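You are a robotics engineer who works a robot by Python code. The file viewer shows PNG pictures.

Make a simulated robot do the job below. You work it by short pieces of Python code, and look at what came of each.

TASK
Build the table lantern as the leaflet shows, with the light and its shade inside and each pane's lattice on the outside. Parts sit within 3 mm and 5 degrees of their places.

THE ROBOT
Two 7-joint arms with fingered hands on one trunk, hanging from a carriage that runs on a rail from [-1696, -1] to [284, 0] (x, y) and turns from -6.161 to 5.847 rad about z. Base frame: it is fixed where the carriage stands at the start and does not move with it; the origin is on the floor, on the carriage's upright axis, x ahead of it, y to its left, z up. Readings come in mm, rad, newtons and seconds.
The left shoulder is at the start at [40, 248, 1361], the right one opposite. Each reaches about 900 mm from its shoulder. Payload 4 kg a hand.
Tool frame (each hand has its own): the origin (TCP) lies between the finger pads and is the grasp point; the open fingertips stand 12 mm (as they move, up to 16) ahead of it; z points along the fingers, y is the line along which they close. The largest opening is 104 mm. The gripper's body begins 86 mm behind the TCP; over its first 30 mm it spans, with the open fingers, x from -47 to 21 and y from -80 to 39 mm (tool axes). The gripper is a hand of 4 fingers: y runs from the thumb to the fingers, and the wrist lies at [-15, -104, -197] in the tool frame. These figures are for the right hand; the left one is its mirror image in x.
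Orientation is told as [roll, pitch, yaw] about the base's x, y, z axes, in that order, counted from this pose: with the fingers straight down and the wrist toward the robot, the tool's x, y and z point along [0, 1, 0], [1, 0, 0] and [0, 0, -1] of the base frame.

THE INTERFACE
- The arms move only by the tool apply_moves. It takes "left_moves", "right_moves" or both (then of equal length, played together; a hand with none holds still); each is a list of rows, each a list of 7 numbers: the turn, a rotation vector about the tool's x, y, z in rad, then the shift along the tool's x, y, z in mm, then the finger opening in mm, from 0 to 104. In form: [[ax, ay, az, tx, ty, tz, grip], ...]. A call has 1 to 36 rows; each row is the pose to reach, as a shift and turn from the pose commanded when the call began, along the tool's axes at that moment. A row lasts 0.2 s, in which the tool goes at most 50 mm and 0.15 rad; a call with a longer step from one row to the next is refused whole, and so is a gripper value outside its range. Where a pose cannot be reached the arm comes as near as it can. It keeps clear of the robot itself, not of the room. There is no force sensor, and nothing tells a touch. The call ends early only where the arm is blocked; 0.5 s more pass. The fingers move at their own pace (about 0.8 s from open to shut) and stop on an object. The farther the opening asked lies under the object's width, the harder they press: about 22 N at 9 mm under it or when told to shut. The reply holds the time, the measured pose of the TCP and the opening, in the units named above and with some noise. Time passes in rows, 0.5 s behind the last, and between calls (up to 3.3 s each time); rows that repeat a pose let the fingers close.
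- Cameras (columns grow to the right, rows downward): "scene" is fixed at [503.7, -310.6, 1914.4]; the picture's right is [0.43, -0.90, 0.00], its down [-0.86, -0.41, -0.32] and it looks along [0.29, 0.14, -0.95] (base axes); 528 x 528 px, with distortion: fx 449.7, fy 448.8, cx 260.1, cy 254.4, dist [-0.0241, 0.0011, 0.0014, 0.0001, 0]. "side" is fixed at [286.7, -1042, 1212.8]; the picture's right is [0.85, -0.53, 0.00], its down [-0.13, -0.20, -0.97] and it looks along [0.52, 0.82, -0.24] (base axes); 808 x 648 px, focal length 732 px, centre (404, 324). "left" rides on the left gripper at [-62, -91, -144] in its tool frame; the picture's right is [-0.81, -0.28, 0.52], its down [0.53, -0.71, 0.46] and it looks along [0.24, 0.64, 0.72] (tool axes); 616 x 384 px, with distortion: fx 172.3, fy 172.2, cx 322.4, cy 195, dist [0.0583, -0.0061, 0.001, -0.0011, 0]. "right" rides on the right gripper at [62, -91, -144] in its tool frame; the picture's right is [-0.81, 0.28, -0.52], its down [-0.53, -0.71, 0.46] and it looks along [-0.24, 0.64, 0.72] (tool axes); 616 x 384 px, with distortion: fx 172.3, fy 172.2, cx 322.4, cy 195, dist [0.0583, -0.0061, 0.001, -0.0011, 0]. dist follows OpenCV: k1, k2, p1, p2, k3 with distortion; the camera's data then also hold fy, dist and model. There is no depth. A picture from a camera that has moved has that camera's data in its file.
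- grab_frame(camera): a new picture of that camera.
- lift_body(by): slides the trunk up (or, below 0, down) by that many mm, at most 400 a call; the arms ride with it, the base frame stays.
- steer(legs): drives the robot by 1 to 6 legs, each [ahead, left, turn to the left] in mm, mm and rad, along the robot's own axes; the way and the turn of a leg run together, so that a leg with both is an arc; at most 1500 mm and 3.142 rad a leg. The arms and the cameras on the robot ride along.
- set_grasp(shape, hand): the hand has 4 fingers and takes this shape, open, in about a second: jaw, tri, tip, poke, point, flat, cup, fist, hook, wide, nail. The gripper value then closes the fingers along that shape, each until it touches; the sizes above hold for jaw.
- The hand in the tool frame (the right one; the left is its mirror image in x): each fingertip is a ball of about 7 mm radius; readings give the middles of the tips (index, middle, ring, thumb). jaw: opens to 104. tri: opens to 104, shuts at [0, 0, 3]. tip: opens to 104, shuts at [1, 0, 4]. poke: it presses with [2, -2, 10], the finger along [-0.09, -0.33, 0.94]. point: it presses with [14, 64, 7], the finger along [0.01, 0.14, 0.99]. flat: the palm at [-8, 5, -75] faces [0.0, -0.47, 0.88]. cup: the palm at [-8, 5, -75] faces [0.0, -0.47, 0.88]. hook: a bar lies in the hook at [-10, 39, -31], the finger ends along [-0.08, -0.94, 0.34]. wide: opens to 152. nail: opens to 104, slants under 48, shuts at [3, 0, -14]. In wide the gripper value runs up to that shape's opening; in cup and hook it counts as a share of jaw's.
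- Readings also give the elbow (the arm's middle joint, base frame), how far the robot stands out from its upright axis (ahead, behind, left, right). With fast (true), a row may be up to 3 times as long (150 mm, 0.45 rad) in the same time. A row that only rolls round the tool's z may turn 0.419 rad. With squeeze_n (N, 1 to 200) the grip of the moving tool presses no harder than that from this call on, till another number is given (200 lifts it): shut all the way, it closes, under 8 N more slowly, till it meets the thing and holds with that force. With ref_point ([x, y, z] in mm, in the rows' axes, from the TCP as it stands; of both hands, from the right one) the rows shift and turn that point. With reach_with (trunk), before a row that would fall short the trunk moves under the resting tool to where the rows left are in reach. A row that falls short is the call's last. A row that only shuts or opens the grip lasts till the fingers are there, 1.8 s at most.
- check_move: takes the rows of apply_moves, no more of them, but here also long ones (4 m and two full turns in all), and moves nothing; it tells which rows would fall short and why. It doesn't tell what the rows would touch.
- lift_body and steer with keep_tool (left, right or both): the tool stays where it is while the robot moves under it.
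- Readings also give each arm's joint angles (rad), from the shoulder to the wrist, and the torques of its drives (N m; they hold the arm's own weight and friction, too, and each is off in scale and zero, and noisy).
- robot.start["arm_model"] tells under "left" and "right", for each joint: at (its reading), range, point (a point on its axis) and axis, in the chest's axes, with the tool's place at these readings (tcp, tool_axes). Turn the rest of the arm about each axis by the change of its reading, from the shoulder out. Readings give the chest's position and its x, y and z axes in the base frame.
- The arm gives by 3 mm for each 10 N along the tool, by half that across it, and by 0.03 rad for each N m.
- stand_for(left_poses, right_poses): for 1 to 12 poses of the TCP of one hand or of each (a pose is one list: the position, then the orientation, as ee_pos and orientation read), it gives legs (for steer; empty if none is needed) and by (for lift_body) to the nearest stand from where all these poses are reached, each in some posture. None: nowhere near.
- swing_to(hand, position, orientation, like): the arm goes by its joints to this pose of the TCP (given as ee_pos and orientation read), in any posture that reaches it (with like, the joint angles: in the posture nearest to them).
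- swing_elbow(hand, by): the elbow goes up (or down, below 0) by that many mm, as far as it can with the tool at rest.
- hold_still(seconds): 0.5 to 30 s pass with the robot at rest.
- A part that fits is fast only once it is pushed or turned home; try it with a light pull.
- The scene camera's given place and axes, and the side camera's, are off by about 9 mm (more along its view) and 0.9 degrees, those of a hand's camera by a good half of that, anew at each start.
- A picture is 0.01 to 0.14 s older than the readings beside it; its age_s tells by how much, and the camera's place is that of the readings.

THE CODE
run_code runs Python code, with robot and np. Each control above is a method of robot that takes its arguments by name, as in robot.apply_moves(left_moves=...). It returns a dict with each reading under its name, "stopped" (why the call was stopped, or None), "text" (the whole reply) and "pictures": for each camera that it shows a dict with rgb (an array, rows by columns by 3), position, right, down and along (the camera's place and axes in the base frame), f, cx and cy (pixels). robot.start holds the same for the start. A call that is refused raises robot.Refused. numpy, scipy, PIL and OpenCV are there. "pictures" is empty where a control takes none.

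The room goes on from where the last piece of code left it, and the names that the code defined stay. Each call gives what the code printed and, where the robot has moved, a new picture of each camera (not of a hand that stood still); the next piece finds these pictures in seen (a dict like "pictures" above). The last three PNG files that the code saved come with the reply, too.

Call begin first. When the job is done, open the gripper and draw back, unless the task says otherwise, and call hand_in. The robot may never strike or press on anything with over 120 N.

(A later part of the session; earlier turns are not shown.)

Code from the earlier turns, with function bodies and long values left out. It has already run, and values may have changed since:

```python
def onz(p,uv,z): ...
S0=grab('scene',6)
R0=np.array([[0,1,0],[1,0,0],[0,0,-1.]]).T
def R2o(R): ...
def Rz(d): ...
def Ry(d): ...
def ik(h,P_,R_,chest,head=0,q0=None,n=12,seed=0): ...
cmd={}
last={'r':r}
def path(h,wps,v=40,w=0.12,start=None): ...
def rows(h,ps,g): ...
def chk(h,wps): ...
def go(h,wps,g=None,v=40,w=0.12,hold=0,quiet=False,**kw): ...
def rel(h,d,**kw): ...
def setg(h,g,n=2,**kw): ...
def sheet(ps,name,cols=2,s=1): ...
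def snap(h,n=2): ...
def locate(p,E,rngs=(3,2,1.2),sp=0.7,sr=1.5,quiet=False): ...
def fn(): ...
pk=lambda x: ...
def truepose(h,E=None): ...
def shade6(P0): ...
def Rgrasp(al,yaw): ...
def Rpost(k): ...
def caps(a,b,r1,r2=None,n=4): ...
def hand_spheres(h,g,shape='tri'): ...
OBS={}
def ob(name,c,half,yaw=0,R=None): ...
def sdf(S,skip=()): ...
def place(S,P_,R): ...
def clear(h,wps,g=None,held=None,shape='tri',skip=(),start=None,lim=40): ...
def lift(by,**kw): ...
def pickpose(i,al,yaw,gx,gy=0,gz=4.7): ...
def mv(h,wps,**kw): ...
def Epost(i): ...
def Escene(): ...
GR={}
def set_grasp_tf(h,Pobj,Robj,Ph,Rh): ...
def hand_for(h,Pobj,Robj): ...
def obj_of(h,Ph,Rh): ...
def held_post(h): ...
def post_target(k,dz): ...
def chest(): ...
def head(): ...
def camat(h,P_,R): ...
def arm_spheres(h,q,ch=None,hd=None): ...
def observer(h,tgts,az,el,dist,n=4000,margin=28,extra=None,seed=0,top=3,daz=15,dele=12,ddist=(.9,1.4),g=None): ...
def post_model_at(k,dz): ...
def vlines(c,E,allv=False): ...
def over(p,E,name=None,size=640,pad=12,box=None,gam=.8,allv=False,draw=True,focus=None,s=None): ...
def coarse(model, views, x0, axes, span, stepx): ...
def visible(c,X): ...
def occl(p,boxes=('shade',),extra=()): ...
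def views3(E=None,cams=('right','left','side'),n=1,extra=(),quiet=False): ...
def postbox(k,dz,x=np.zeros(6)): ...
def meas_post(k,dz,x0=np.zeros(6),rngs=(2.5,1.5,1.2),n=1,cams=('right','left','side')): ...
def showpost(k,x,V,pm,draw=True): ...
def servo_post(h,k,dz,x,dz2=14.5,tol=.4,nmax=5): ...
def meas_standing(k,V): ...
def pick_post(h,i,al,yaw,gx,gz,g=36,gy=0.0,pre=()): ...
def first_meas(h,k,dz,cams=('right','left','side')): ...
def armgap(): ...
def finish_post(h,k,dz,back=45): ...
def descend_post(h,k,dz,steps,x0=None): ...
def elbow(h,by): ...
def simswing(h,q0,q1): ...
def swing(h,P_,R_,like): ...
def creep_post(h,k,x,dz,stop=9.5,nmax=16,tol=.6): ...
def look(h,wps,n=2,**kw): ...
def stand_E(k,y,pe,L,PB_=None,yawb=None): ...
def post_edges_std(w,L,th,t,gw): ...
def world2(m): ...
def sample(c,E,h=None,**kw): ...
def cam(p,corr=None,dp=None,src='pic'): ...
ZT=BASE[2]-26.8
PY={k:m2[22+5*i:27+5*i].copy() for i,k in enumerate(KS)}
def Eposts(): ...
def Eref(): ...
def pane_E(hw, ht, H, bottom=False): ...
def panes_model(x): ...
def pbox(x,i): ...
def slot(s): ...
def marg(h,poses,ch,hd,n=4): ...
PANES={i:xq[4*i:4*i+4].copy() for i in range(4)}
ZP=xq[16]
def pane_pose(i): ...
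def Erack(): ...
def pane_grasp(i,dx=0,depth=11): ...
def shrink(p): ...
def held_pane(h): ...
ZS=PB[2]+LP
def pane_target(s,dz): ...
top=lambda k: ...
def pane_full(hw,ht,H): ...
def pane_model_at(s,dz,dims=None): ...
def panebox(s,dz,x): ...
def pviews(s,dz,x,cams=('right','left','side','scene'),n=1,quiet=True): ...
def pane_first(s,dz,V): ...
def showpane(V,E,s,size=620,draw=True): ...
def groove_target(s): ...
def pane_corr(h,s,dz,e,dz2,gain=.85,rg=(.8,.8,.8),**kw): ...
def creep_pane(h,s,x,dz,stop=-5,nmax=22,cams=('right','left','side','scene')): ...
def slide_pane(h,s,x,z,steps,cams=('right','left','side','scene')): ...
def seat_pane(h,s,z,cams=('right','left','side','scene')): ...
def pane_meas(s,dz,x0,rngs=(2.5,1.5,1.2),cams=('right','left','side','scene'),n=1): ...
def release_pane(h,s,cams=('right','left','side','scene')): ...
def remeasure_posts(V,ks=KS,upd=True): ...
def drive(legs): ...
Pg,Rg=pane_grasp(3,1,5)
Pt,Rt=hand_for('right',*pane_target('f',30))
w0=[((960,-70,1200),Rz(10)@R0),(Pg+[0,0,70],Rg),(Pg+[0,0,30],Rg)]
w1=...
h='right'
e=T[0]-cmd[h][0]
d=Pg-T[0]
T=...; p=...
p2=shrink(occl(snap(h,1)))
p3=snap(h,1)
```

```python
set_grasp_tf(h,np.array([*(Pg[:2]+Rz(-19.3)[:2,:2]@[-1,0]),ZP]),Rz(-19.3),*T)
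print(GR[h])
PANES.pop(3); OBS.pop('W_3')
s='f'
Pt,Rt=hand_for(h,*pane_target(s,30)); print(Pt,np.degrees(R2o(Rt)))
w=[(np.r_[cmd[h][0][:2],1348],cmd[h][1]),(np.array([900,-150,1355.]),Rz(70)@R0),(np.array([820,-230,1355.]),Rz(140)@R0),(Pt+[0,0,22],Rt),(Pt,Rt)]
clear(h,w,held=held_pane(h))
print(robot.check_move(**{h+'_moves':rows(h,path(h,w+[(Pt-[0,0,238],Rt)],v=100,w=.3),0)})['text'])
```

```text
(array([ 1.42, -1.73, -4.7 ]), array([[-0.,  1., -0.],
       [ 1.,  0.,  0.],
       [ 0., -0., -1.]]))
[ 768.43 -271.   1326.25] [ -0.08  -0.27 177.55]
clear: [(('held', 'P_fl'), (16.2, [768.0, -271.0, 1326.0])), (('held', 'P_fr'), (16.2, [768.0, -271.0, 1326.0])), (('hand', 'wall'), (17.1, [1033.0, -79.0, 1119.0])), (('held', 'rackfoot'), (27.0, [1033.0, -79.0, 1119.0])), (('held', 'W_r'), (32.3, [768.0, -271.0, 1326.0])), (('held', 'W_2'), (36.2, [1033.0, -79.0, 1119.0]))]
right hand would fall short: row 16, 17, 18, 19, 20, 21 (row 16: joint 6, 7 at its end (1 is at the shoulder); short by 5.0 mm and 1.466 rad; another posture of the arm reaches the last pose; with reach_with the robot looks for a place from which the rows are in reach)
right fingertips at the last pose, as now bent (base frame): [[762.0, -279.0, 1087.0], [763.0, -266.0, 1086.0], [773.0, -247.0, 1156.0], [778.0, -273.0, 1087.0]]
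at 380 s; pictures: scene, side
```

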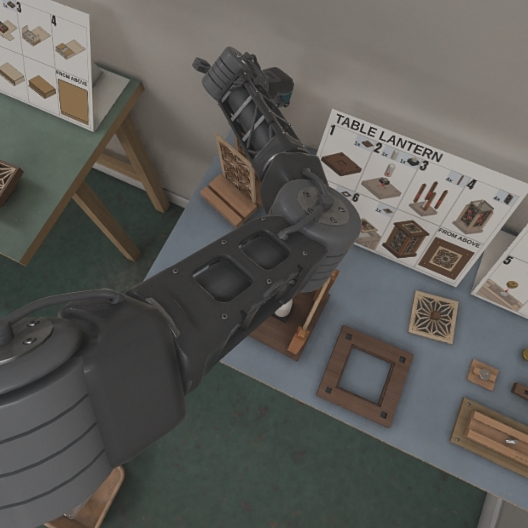

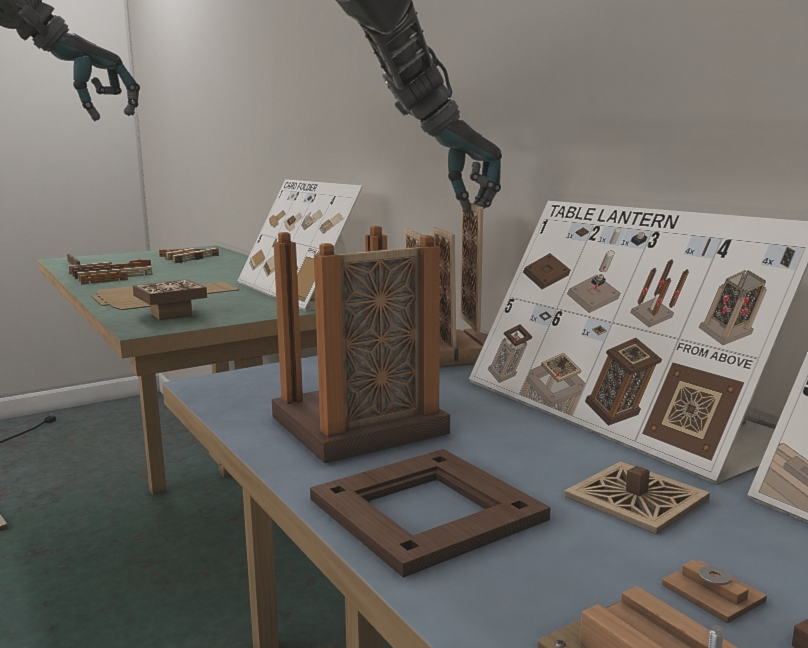

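```python
for P_,R in w1: print(P_,np.degrees(R2o(R)))
def tst(w): return robot.check_move(**{h+'_moves':rows(h,path(h,w,v=100,w=.3),0)})['text'].split('\n')[0]
print(tst(w1[1:]))
print(tst(w))
print(tst(w+[(Pt-[0,0,100],Rt)]))
print(len(path(h,w,v=100,w=.3)))
print(last['r']['right_joint angles'])
print([j['range'] for j in robot.start['arm_model']['right']['joints']] if 'joints' in robot.start['arm_model']['right'] else robot.start['arm_model']['right'])
```

```text
[1032.63  -79.29 1068.35] [  0.    0.  -19.3]
[1032.63  -79.29 1348.35] [  0.    0.  -19.3]
(900, -150, 1350) [ 0.  0. 70.]
(820, -230, 1350) [  0.   0. 140.]
[ 770.12 -272.5  1345.94] [  0.     0.   177.51]
[ 770.12 -272.5  1325.94] [  0.     0.   177.51]
[ 770.12 -272.5  1087.94] [  0.     0.   177.51]
right hand would fall short: row 16, 17, 18, 19, 20, 21 (row 16: joint 6, 7 at its end (1 is at the shoulder); short by 5.0 mm and 1.466 rad; another posture of the arm reaches the last pose; with reach_with the robot looks for a place from which the rows are in reach)
right hand would fall short: row 16, 17, 18 (row 16: joint 6, 7 at its end (1 is at the shoulder); short by 5.0 mm and 1.466 rad; another posture of the arm reaches the last pose; with reach_with the robot looks for a place from which the rows are in reach)
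right hand would fall short: row 16, 17, 18, 19 (row 16: joint 6, 7 at its end (1 is at the shoulder); short by 5.0 mm and 1.466 rad; another posture of the arm reaches the last pose; with reach_with the robot looks for a place from which the rows are in reach)
18
[0.653, 0.826, -0.927, 1.19, 0.389, -1.087, 1.428]
{'at': [0.18727, 2.17625, -0.56374, 2.49949, 0.89588, -0.51801, 1.29329], 'range': [[-1.15192, 2.96706], [-0.40143, 2.56563], [-2.56563, 2.56563], [0.03491, 2.51327], [-2.86234, 2.86234], [-2.00713, 2.00713], [-3.00197, 3.00197]], 'point': [[40.0, -176.5, 0.0], [40.0, -248.3, 0.0], [29.7, -328.3, 54.4], [33.7, -524.4, 173.0], [125.2, -493.5, 107.7], [276.1, -379.6, -38.6], [309.2, -379.6, -82.6]], 'axis': [[0.0, -1.0, 0.0], [-0.9825, 0.0, -0.1862], [-0.1059, -0.8223, 0.5592], [0.3957, 0.481, 0.7823], [0.6311, 0.4764, -0.6122], [0.7681, -0.2741, 0.5787], [0.6017, 0.0001, -0.7987]], 'slides': [False, False, False, False, False, False, False], 'tcp': [380.5, -364.6, -235.9], 'tool_axes': [[0.0, 1.0, 0.0002], [1.0, 0.0, -0.0001], [-0.0001, 0.0002, -1.0]]}
at 380 s; pictures: scene, side
```

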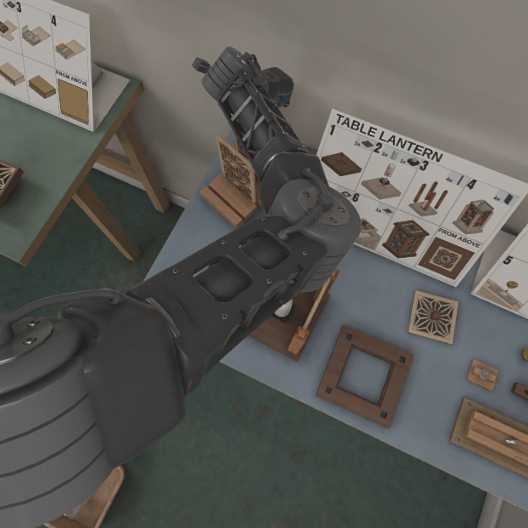

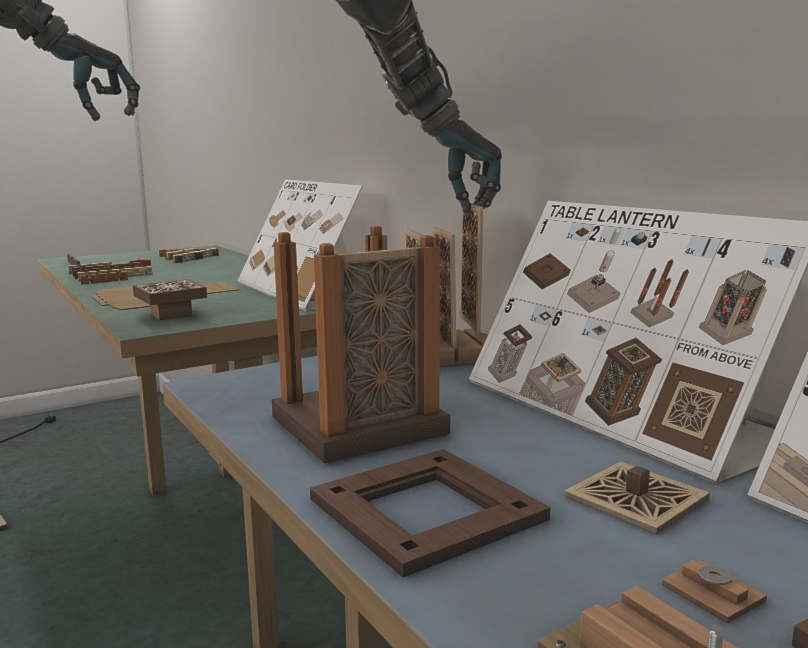

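```python
q=last['r']['right_joint angles']
for P_,R in path(h,w+[(Pt-[0,0,238],Rt)],v=150,w=.5):
    o=ik(h,P_,R,chest(),head(),q0=q,n=1)
    if o: q=o[0][1]; print(P_,round(np.degrees(R2o(R))[2]),round(o[0][0],2),q,o[0][2])
    else: print(P_,'none')
print()
for dz in(0,-120,-238):
    for m,q,el in ik(h,Pt+[0,0,dz],Rt,chest(),head(),n=14)[:7]: print(dz,round(m,2),q,el)
```

```text
[1033.29  -78.92 1228.37] -19 0.72 [ 0.79  1.   -0.97  1.45  0.55 -1.29  1.4 ] [ 699.27 -320.02 1480.23]
[1033.29  -78.92 1348.  ] -19 0.58 [ 1.16  1.13 -1.19  1.58  0.77 -1.43  1.38] [ 713.22 -337.04 1549.79]
[ 999.97  -96.69 1349.75] 3 0.74 [ 1.03  1.34 -1.1   1.77  0.89 -1.17  1.06] [ 677.81 -393.51 1564.51]
[ 966.65 -114.46 1351.5 ] 25 0.65 [ 0.87  1.52 -1.    1.87  1.14 -0.9   0.62] [ 643.04 -432.06 1590.11]
[ 933.32 -132.23 1353.25] 48 0.63 [ 0.78  1.65 -0.97  1.88  1.58 -0.73 -0.01] [ 617.57 -452.13 1618.36]
[ 900. -150. 1355.] 70 0.66 [ 0.97  1.71 -1.17  1.85  1.99 -0.81 -0.68] [ 602.82 -461.61 1624.21]
[ 873.33 -176.67 1355.  ] 93 0.67 [ 1.14  1.7  -1.32  1.77  2.2  -1.07 -1.2 ] [ 600.22 -463.59 1617.85]
[ 846.67 -203.33 1355.  ] 117 0.61 [ 1.12  1.69 -1.3   1.71  2.26 -1.34 -1.57] [ 604.87 -460.75 1616.22]
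[ 820. -230. 1355.] 140 0.44 [ 0.99  1.68 -1.18  1.7   2.23 -1.57 -1.9 ] [ 608.99 -457.96 1618.75]
[ 794.21 -250.5  1351.63] 159 0.32 [ 0.78  1.7  -1.01  1.76  2.17 -1.69 -2.15] [ 607.22 -458.42 1629.09]
[ 768.43 -271.   1348.25] 178 0.28 [ 0.48  1.78 -0.79  1.86  2.11 -1.72 -2.42] [ 603.42 -456.92 1657.42]
[ 768.43 -271.   1326.25] 178 0.33 [ 0.43  1.76 -0.78  1.84  2.09 -1.68 -2.44] [ 608.85 -454.44 1651.54]
[ 768.43 -271.   1207.25] 178 0.47 [ 0.31  1.55 -0.85  1.7   1.92 -1.54 -2.49] [ 630.73 -441.78 1584.02]
[ 768.43 -271.   1088.25] 178 0.42 [ 0.28  1.28 -0.91  1.42  1.75 -1.47 -2.58] [ 638.14 -412.81 1498.57]

0 0.53 [-0.15  2.03 -0.45  1.84 -0.8   1.44  0.53] [ 631.53 -408.3  1732.31]
0 0.31 [ 1.89 -0.09  2.08  1.84  0.82  1.46 -0.81] [ 690.94  -12.59 1694.08]
0 0.31 [ 1.89 -0.09  2.08  1.84  0.82  1.46 -0.81] [ 690.93  -12.5  1693.94]
0 0.31 [ 0.54  1.74 -0.88  1.84  2.07 -1.7  -2.43] [ 606.96 -456.93 1643.6 ]
0 0.28 [ 0.68  1.73 -1.    1.84 -1.09  1.73  0.73] [ 605.01 -459.23 1635.27]
0 0.21 [ 1.64 -0.19  1.86  1.84 -2.11 -1.66  2.18] [ 682.65   18.87 1620.58]
0 0.21 [ 1.64 -0.19  1.86  1.84 -2.11 -1.66  2.18] [ 682.65   18.87 1620.58]
-120 0.48 [ 0.78  1.56 -1.33  1.69 -1.22  1.53  0.65] [ 632.09 -440.85 1585.8 ]
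-120 0.47 [ 0.44  1.55 -0.98  1.69  1.92 -1.54 -2.49] [ 631.26 -441.37 1584.15]
-120 0.45 [-0.07  1.54 -0.45  1.69  1.9  -1.55 -2.48] [ 628.65 -442.94 1578.97]
-120 0.45 [-0.09  1.54 -0.43  1.69  1.9  -1.55 -2.48] [ 628.44 -443.05 1578.56]
-120 0.44 [-0.71  1.84 -0.05  1.69 -0.96  1.31  0.53] [ 666.8  -405.44 1649.04]
-120 0.44 [-0.71  1.84 -0.05  1.69 -0.95  1.3   0.53] [ 667.44 -404.54 1650.1 ]
-120 0.32 [ 1.54 -0.08  2.09  1.69  1.13  1.45 -0.85] [ 701.88   -8.64 1579.6 ]
-238 0.64 [ 0.67  1.33 -1.41  1.42 -1.26  1.37  0.54] [ 657.5  -404.41 1523.5 ]
-238 0.59 [ 0.44  1.31 -1.12  1.42 -1.33  1.42  0.55] [ 647.17 -409.56 1510.37]
-238 0.43 [ 0.2   1.26 -0.8   1.42  1.71 -1.49 -2.57] [ 632.95 -414.17 1491.68]
-238 0.43 [ 0.23  1.27 -0.83  1.42  1.72 -1.49 -2.57] [ 634.59 -413.78 1493.85]
-238 0.43 [ 0.25  1.27 -0.87  1.42  1.73 -1.48 -2.58] [ 636.18 -413.37 1495.97]
-238 0.42 [ 0.28  1.28 -0.91  1.42  1.75 -1.47 -2.58] [ 638.4  -412.73 1498.9 ]
-238 0.34 [ 1.18 -0.06  2.05  1.42  1.43  1.49 -0.77] [ 681.13  -29.82 1468.94]
at 380 s; pictures: none, as the robot has not moved
```

```python
mv(h,w[:1],v=20,w=.07)
print(tst(w[1:]+[(Pt-[0,0,238],Rt)]))
mv(h,w[1:2],v=20,w=.07)
print(tst(w[2:]+[(Pt-[0,0,238],Rt)]))
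print(last['r']['right_elbow'])
```

```text
right at [1033.29  -78.92 1348.  ] err [-2.59 -0.38  2.8 ] [-0.04 -0.11 -0.01] open 1.7 q [ 0.87  1.05 -0.79  1.6   0.62 -1.53  1.27]
right hand would fall short: row 13, 14, 15, 16, 17, 18 (row 13: joint 6, 7 at its end (1 is at the shoulder); short by 6.0 mm and 1.484 rad; another posture of the arm reaches the last pose; with reach_with the robot looks for a place from which the rows are in reach)
right at [ 900. -150. 1355.] err [-1.  -0.5  1.3] [ 0.08 -0.46 -0.1 ] open 1.9 q [ 0.64  1.75 -0.88  1.86  2.06 -0.76 -0.71]
every row is in reach
[603.3, -458.4, 1642.3]
at 388 s; pictures: scene, right, side
```

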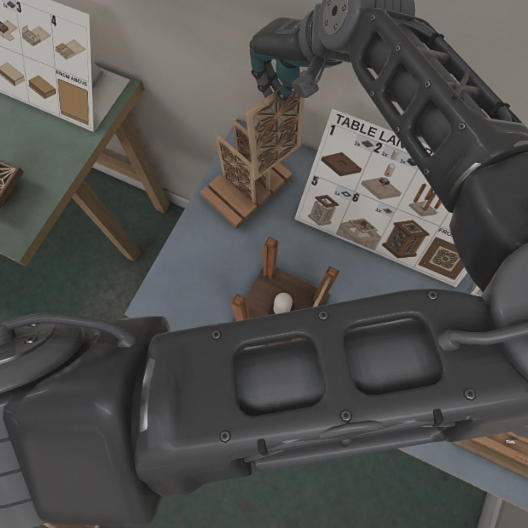

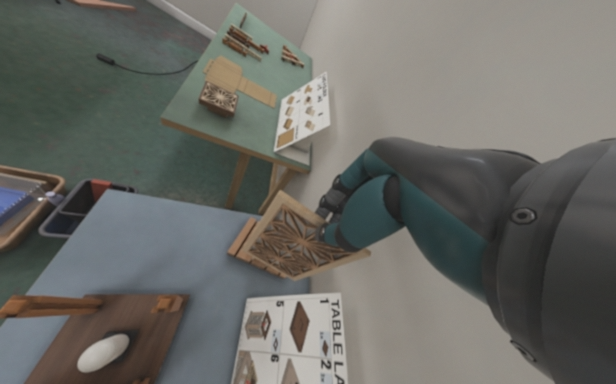

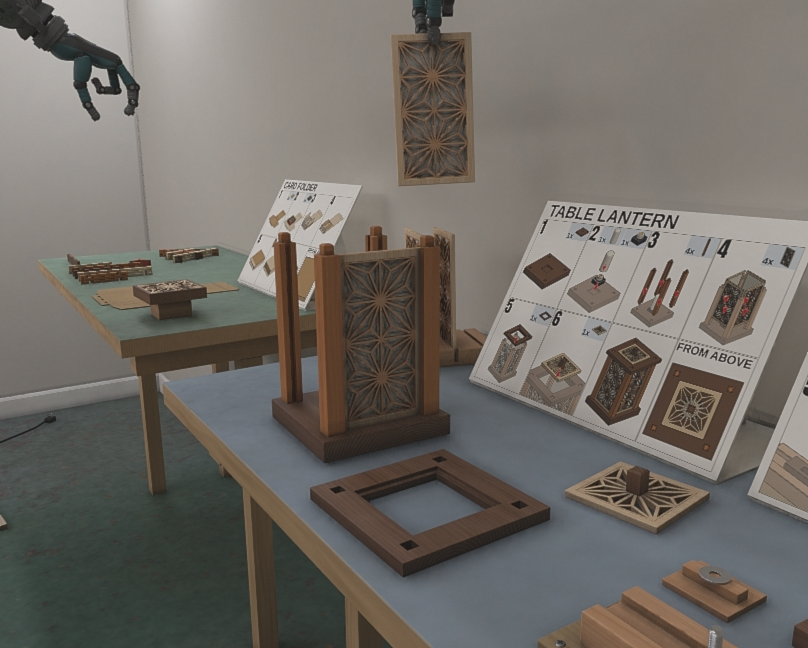

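```python
mv(h,w[2:],v=20,w=.07,hold=2)
P_,Rs_=slot(s); print(P_,Rs_)
low=np.concatenate([place(np.r_[hand_spheres(h,20),held_pane(h)],Pt-[0,0,dz],Rt) for dz in(0,60,120,180,240)])
tg=[np.r_[P_[:2],ZS+10]]+[np.r_[P_[:2],ZS+z]+Rs_@[0,a,0] for a in(-62,62) for z in(-20,60)]
for az,el,D in((-70,15,200),(-45,15,200),(-20,15,200),(-90,15,200)):
    print(az); ob_=observer('left',tg,az,el,D,extra=low,top=2)
    globals()['ob%d'%abs(az)]=ob_
```

```text
right at [ 768.43 -271.   1326.25] err [-0.83 -0.    2.65] [ 0.09 -0.05 -0.33] open 1.9 q [ 0.66  1.74 -0.97  1.85  2.06 -1.72 -2.41]
[ 770.12 -272.5   888.43] [[-1.   -0.04  0.  ]
 [ 0.04 -1.    0.  ]
 [ 0.    0.    1.  ]]
-70
-45
-20
-90
at 394 s; pictures: scene, right, side
```

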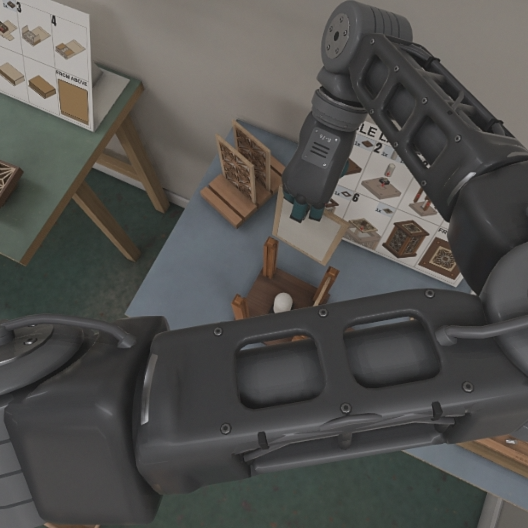

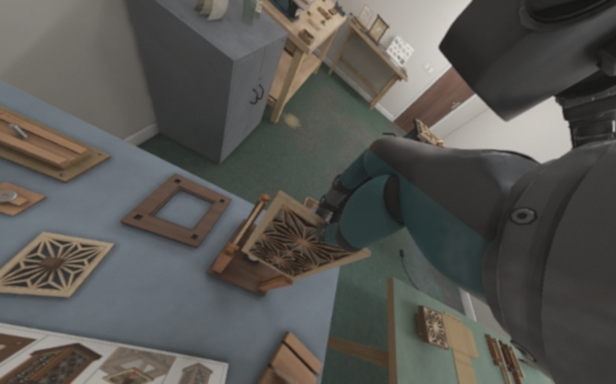

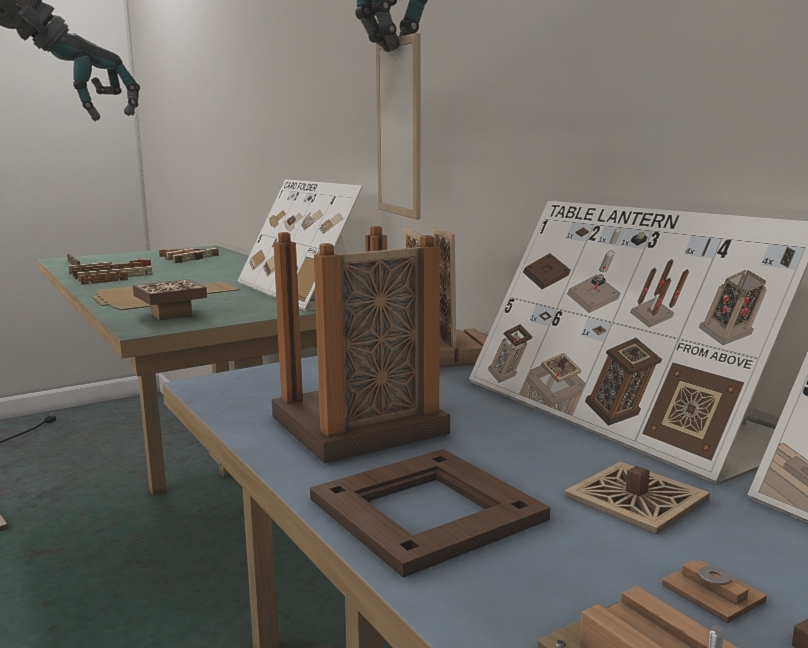

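```python
OO=[]
for az,el,D in((-70,25,230),(-50,25,230),(-30,25,230),(-70,30,280),(-50,30,280),(-90,30,280)):
    print(az,el,D); ob_=observer('left',tg,az,el,D,extra=low,top=2,n=5000); OO+=ob_
```

```text
-70 25 230
-50 25 230
-30 25 230
-70 30 280
-50 30 280
obs [ 730.92  -85.33 1133.12] [ -0.95 -34.07  -8.87] clear 100 D 272 az -37 el 21 marg 0.2
-90 30 280
at 394 s; pictures: none, as the robot has not moved
```

```python
for az,el,D in((-45,25,245),(-35,25,255),(-55,25,260),(-65,25,270),(-45,35,265),(-45,15,255)):
    print(az,el,D); ob_=observer('left',tg,az,el,D,extra=low,top=2,n=3000,ddist=(.98,1.05),daz=10,dele=8); OO+=ob_
```

```text
-45 25 245
-35 25 255
-55 25 260
-65 25 270
-45 35 265
-45 15 255
at 394 s; pictures: none, as the robot has not moved
```

```python
for az,el,D in((-45,25,285),(-35,25,285),(-55,25,300),(-45,35,300),(-30,30,300)):
    print(az,el,D); ob_=observer('left',tg,az,el,D,extra=low,top=2,n=3000,ddist=(.98,1.05),daz=10,dele=8); OO+=ob_
print(cmd['left'],last['r']['left_joint angles'])
```

```text
-45 25 285
obs [ 700.96  -77.75 1117.21] [ -1.6  -17.85  -5.91] clear 107 D 283 az -36 el 26 marg 0.21
obs [ 718.24  -83.71 1107.62] [-10.64 -20.09  -5.19] clear 97 D 279 az -41 el 24 marg 0.22
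-35 25 285
obs [ 712.69  -71.08 1132.31] [ -2.15 -19.21  -3.54] clear 115 D 282 az -38 el 29 marg 0.2
obs [ 687.01 -101.2  1090.5 ] [-10.06 -18.55  -3.15] clear 85 D 281 az -33 el 21 marg 0.21
-55 25 300
obs [ 712.09  -69.68 1111.22] [-24.8   -5.81   8.67] clear 113 D 294 az -49 el 31 marg 0.26
obs [ 713.18  -74.01 1074.2 ] [-17.3  -18.06  -9.38] clear 105 D 294 az -47 el 18 marg 0.26
-45 35 300
obs [ 725.52  -46.76 1114.83] [ -8.09 -13.4   -5.89] clear 132 D 295 az -49 el 27 marg 0.26
obs [ 694.69  -69.56 1126.62] [-10.79  -7.94  -0.51] clear 116 D 299 az -42 el 32 marg 0.24
-30 30 300
obs [ 658.71  -86.43 1112.37] [ -8.68 -14.19   8.17] clear 93 D 295 az -29 el 27 marg 0.22
obs [ 649.87  -96.84 1100.85] [-7.87 -5.78 -0.95] clear 82 D 297 az -31 el 27 marg 0.21
(array([ 579.59,  387.74, 1275.  ]), array([[-0.06,  0.98,  0.17],
       [ 1.  ,  0.05,  0.01],
       [ 0.  ,  0.17, -0.98]])) [1.196, 1.124, -1.644, 2.213, 0.513, -0.745, 0.984]
at 394 s; pictures: none, as the robot has not moved
```

```python
Po,Ro=[o for o in OO if abs(o[0][0]-713.18)<.1][0]
wl=[(np.array([690,60,1200.]),Rz(-5)@Ry(-14)@R0),(Po,Ro)]
clear('left',wl)
mv('left',wl,v=35,hold=2)
print(armgap())
V=pviews(s,30,np.zeros(6),n=2,quiet=False); x=pane_first(s,30,V); gt=groove_target(s); print(gt)
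showpane(V,pane_model_at(s,30)(x),s)
```

```text
clear: []
left at [ 713.18  -74.01 1074.2 ] err [-0.38 -2.89 -0.1 ] [-0.09  0.14  0.17] open 43.8 q [ 0.58 -0.14 -1.63  1.13 -0.23 -0.48  1.37]
arm gap 248.0 arms to things [(205, 'P_nl'), (185, 'wall')]
None
true-cmd [0.06 1.04 2.78] [ 2.11 -2.45 -4.9 ] meas-cmd [-0.21  0.23  2.36] n 310 med 0.24
true-cmd [-0.18 -3.76 -0.88] [-0.86  2.09  4.7 ] meas-cmd [-0.43 -3.6  -0.11] n 905 med 0.15
coarse [-1.   -5.4   1.5  -0.69  0.29  0.  ]
fit [-0.51 -5.82  1.95 -0.91 -0.06 -0.35] sd [0.04 0.05 0.06 0.03 0.02 0.03] n [80, 177, 197, 67] med 0.21
[-0.26 -0.36  0.    0.    0.    0.21]
at 399 s; pictures: scene, left, side, v44.png
```

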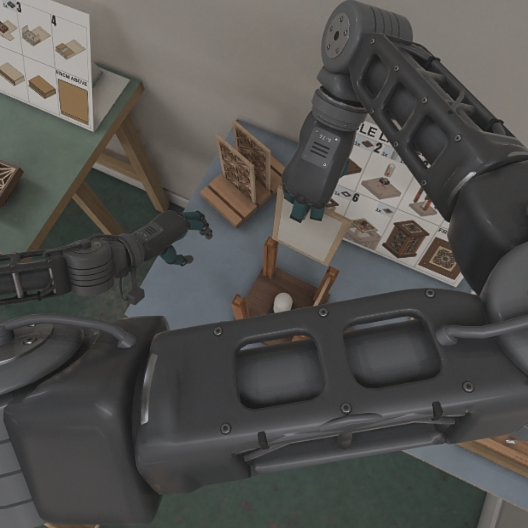

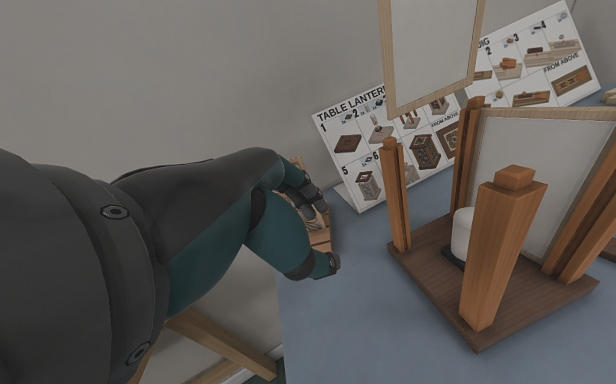

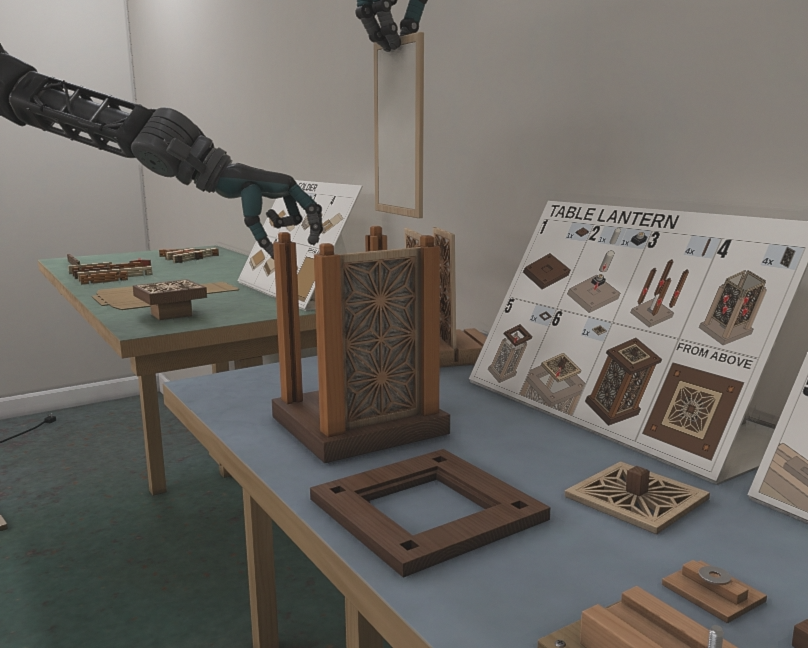

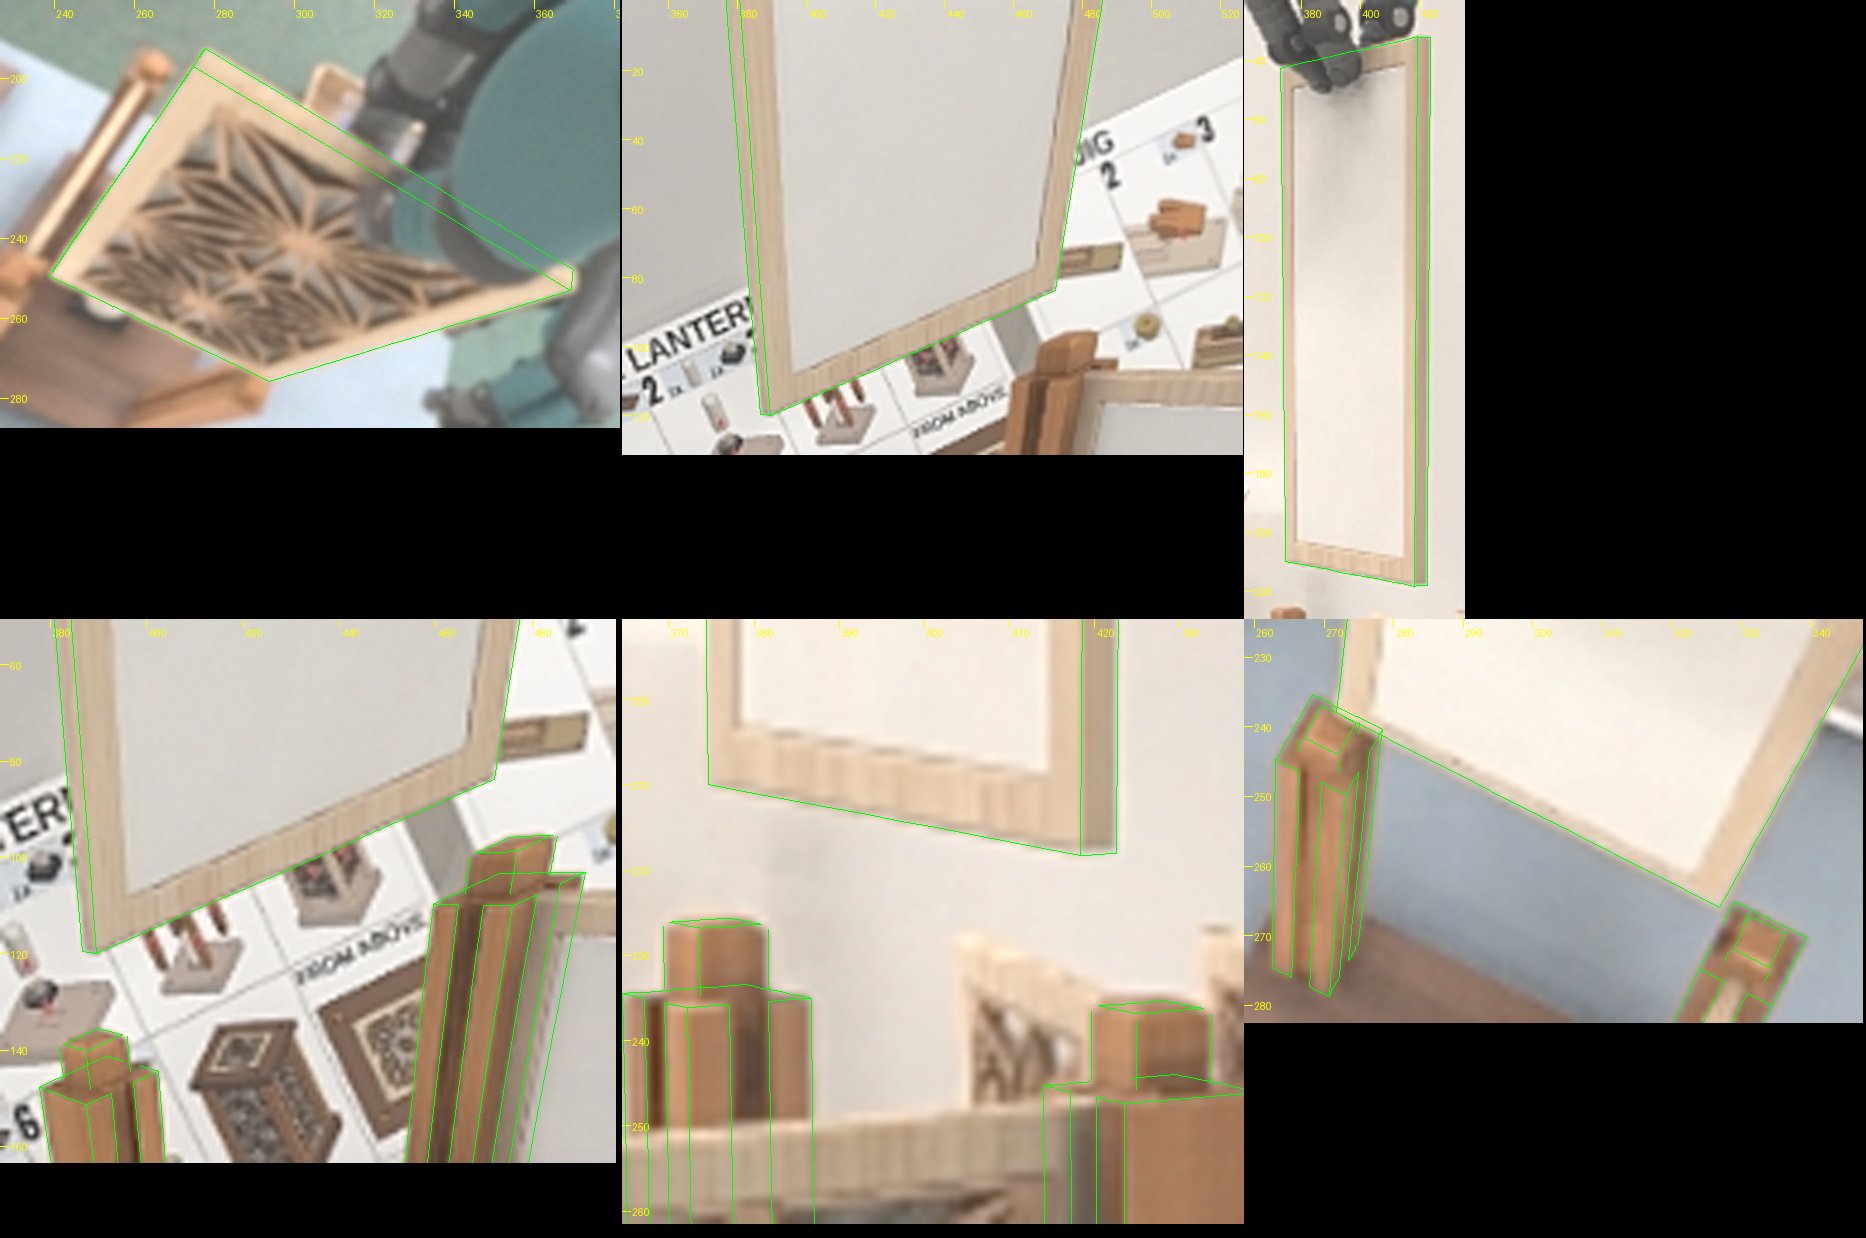

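```python
print(last['r']['right_opening'])
pane_corr(h,s,30,x-gt,24,gain=1,rg=(1,1,1)); print(last['r']['right_opening'])
V=pviews(s,24,gt,n=2); x=pane_first(s,24,V)
x,e,V,pm=pane_meas(s,24,x,rngs=(3,2,1.2))
remeasure_posts(V,upd=False); print(PY)
showpane(V,pm(x),s)
```

```text
1.9
2.0
coarse [-1.    1.1   0.    0.32  0.07  0.  ]
fit [-1.04  0.99 -0.35  0.16  0.02 -0.33] sd [0.04 0.05 0.06 0.03 0.02 0.03] n [83, 189, 196, 65] med 0.2
z 23.7 corners n -0.26 -1.29 along 1.35 rot [ 0.15  0.02 -0.55]
nl [ 0.1  -0.24 -0.12  0.06 -0.46] top offset [0.33 0.2 ]
nr [ 0.08 -0.08  0.03 -0.01 -0.  ] top offset [ 0.04 -0.19]
fr [ 0.2   0.43  0.07  0.08 -0.48] top offset [0.51 0.15]
fl [-0.1   0.17 -0.05  0.05 -0.02] top offset [0.08 0.33]
{'nl': array([ 0.1 , -0.13, -0.04,  0.07, -0.23]), 'nr': array([ 0.19,  0.36,  0.01, -0.04,  0.91]), 'fr': array([ 0.2 ,  0.24, -0.05,  0.06, -0.33]), 'fl': array([-0.18,  0.05, -0.06,  0.07,  0.01])}
at 400 s; pictures: scene, right, side, v45.png
```

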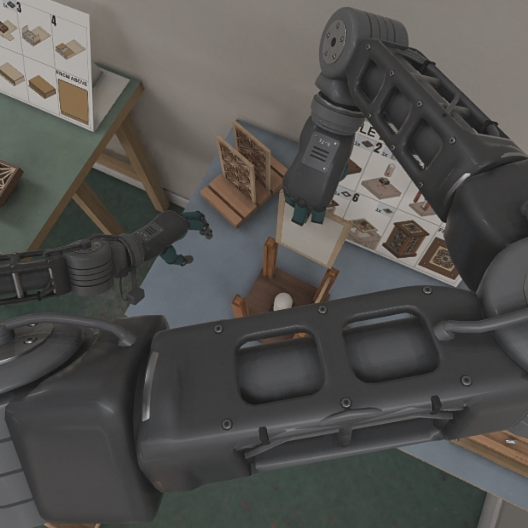

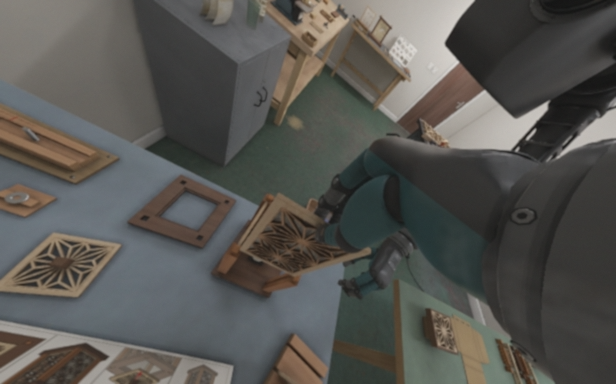

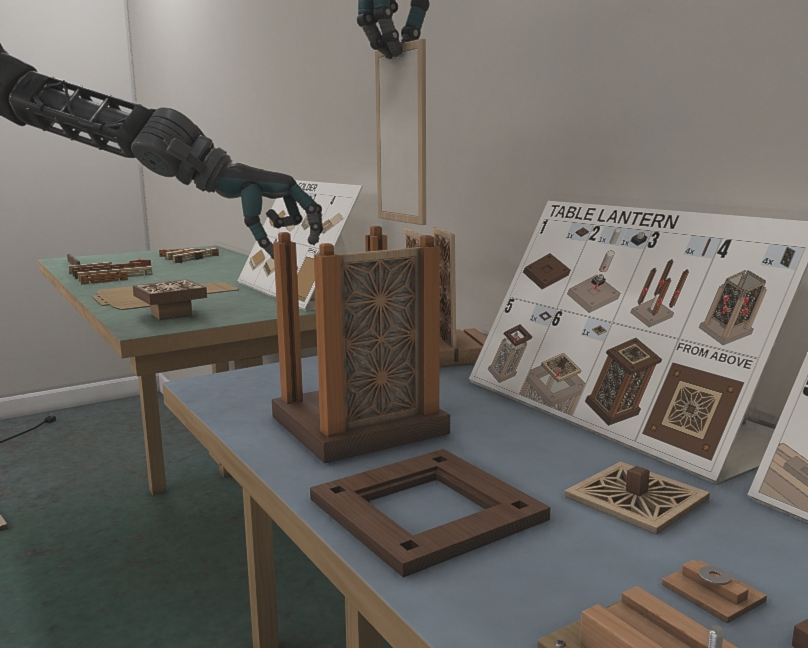

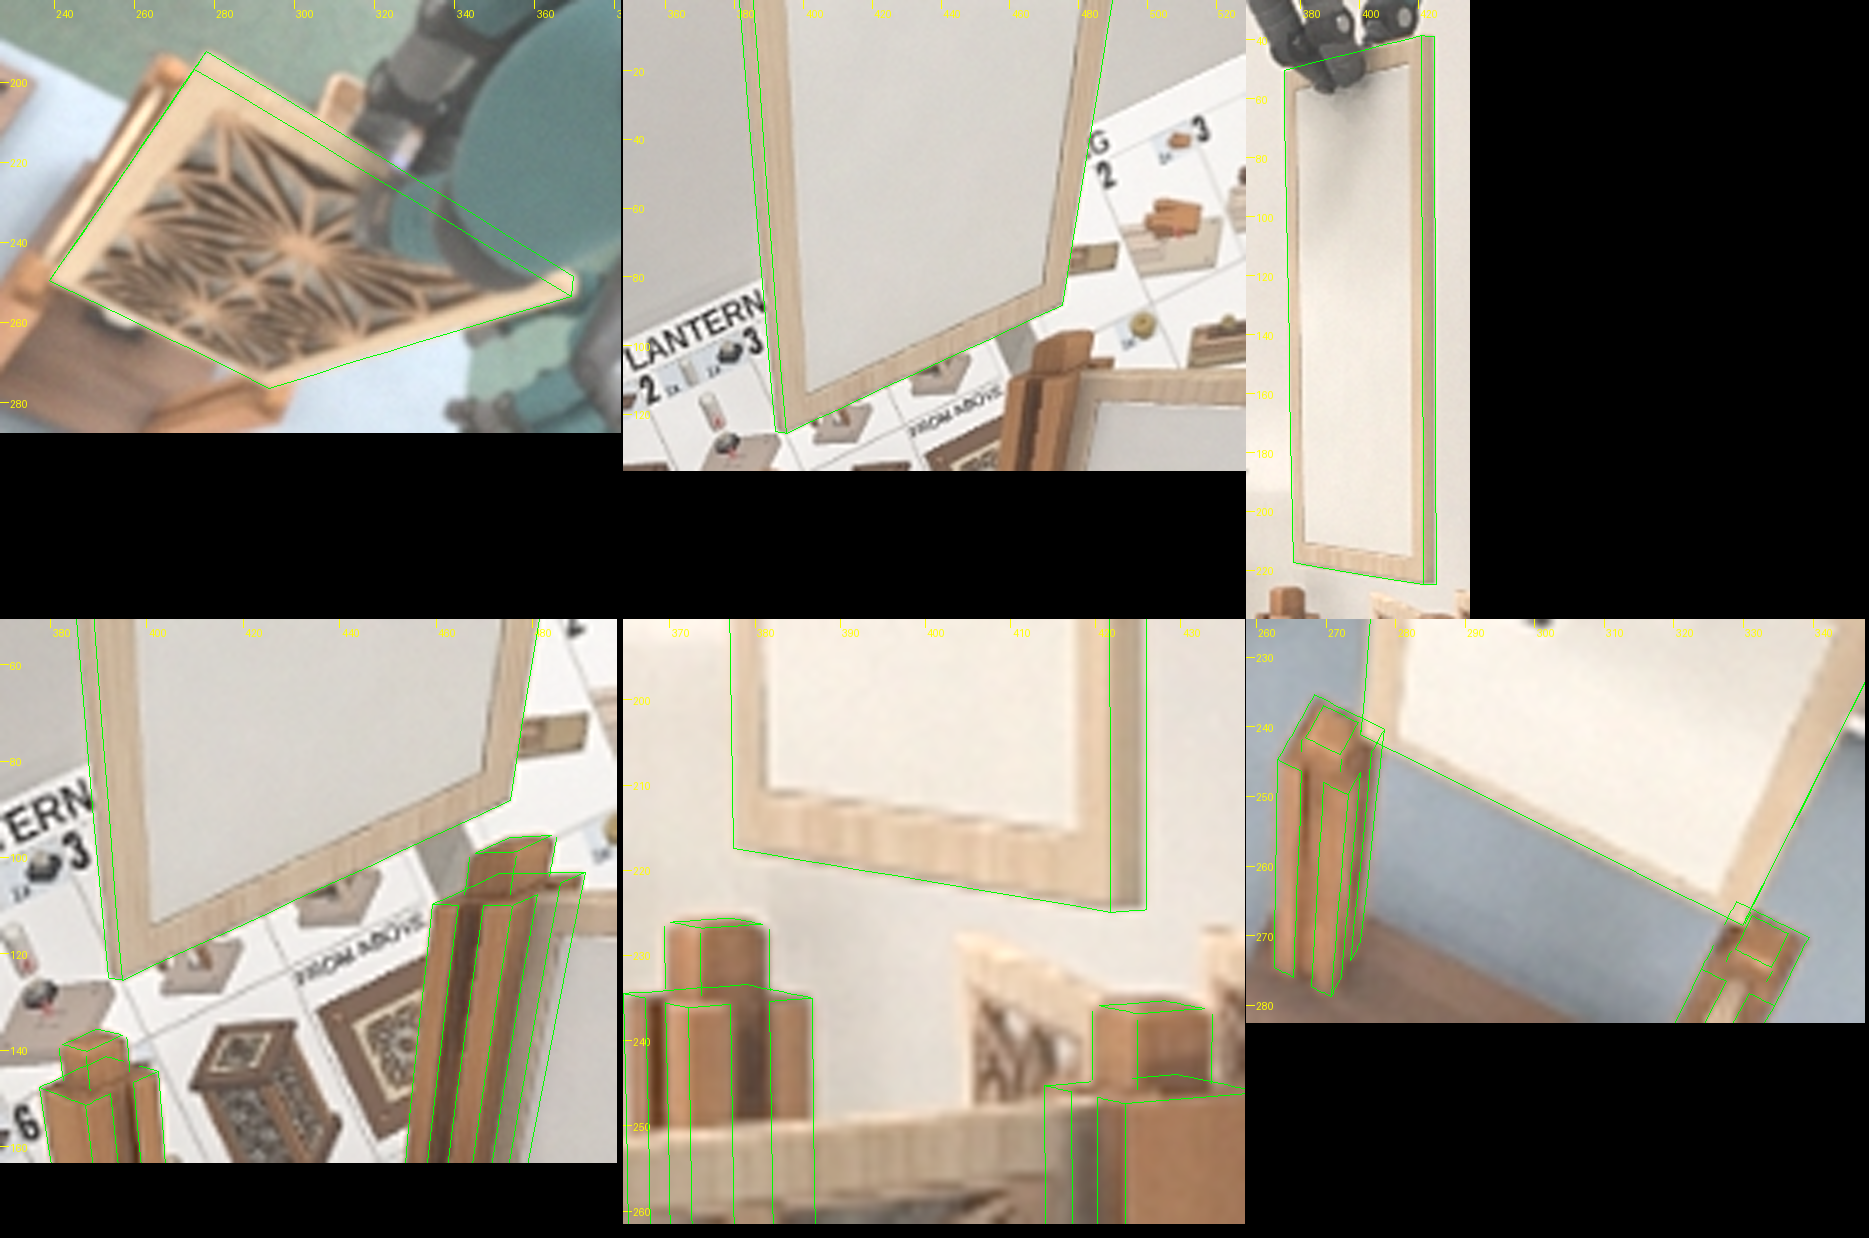

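```python
pane_corr(h,s,24,e,16,gain=.7); x,e,V,pm=pane_meas(s,16,gt.copy(),rngs=(3,2,1.2))
pane_corr(h,s,16,e,14,gain=.7); x,e,V,pm=pane_meas(s,14,gt.copy(),rngs=(3,2,1.2))
x,e,V,pm,z=creep_pane(h,s,x,14)
showpane(V,pm(x),s)
```

```text
z 16.6 corners n -0.45 -0.71 along 0.31 rot [ 0.16  0.16 -0.14]
z 14.0 corners n 1.11 -0.33 along -0.90 rot [-0.27  0.13 -0.77]
z 9.6 corners n 2.60 -0.93 along -2.12 rot [-0.66  0.15 -1.87]
z 8.7 corners n 0.81 -0.85 along -0.51 rot [-0.74  0.13 -0.88]
z 5.2 corners n -0.78 -1.64 along -0.48 rot [-0.9   0.12 -0.46]
z 2.6 corners n -0.65 -0.18 along 1.47 rot [-0.3  -0.09  0.25]
z 2.7 corners n -0.11 -0.10 along 1.05 rot [-0.09  0.02  0.  ]
z 3.8 corners n 1.13 0.70 along 1.07 rot [ 0.13 -0.08 -0.23]
z 3.6 corners n -0.35 -0.56 along 0.81 rot [ 0.25 -0.02 -0.11]
z 3.8 corners n 0.41 0.12 along -0.01 rot [ 0.27 -0.07 -0.16]
z 1.8 corners n -0.14 0.57 along -0.40 rot [ 0.24 -0.01  0.37]
z 1.4 corners n 1.26 1.02 along 1.24 rot [ 0.28 -0.03 -0.13]
z 2.3 corners n -0.08 -0.44 along -0.81 rot [ 0.21  0.   -0.19]
z 2.2 corners n -0.03 0.03 along 0.42 rot [0.18 0.11 0.03]
z 0.8 corners n -1.36 -3.80 along 0.32 rot [ 0.31  0.51 -1.29]
z 0.9 corners n 2.58 1.42 along 1.08 rot [ 0.33 -0.27 -0.62]
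z 1.1 corners n -0.21 -2.45 along -1.56 rot [-0.4   0.95 -1.19]
z 0.4 corners n -0.44 -2.40 along 0.53 rot [-0.35  1.18 -1.04]
z 2.5 corners n -3.55 -2.09 along 1.35 rot [0.28 1.18 0.77]
z 2.1 corners n 1.26 -1.82 along -1.55 rot [-0.23  1.29 -1.64]
z 3.2 corners n -0.22 -1.54 along -0.48 rot [-0.39  1.22 -0.7 ]
z 3.2 corners n 0.06 -0.25 along -0.46 rot [-0.55  1.26 -0.17]
z 0.7 corners n 0.75 0.51 along 0.58 rot [-0.35  1.38 -0.13]
z 1.6 corners n 0.34 -0.09 along -1.29 rot [-0.58  1.36 -0.23]
at 418 s; pictures: scene, right, side, v46.png
```

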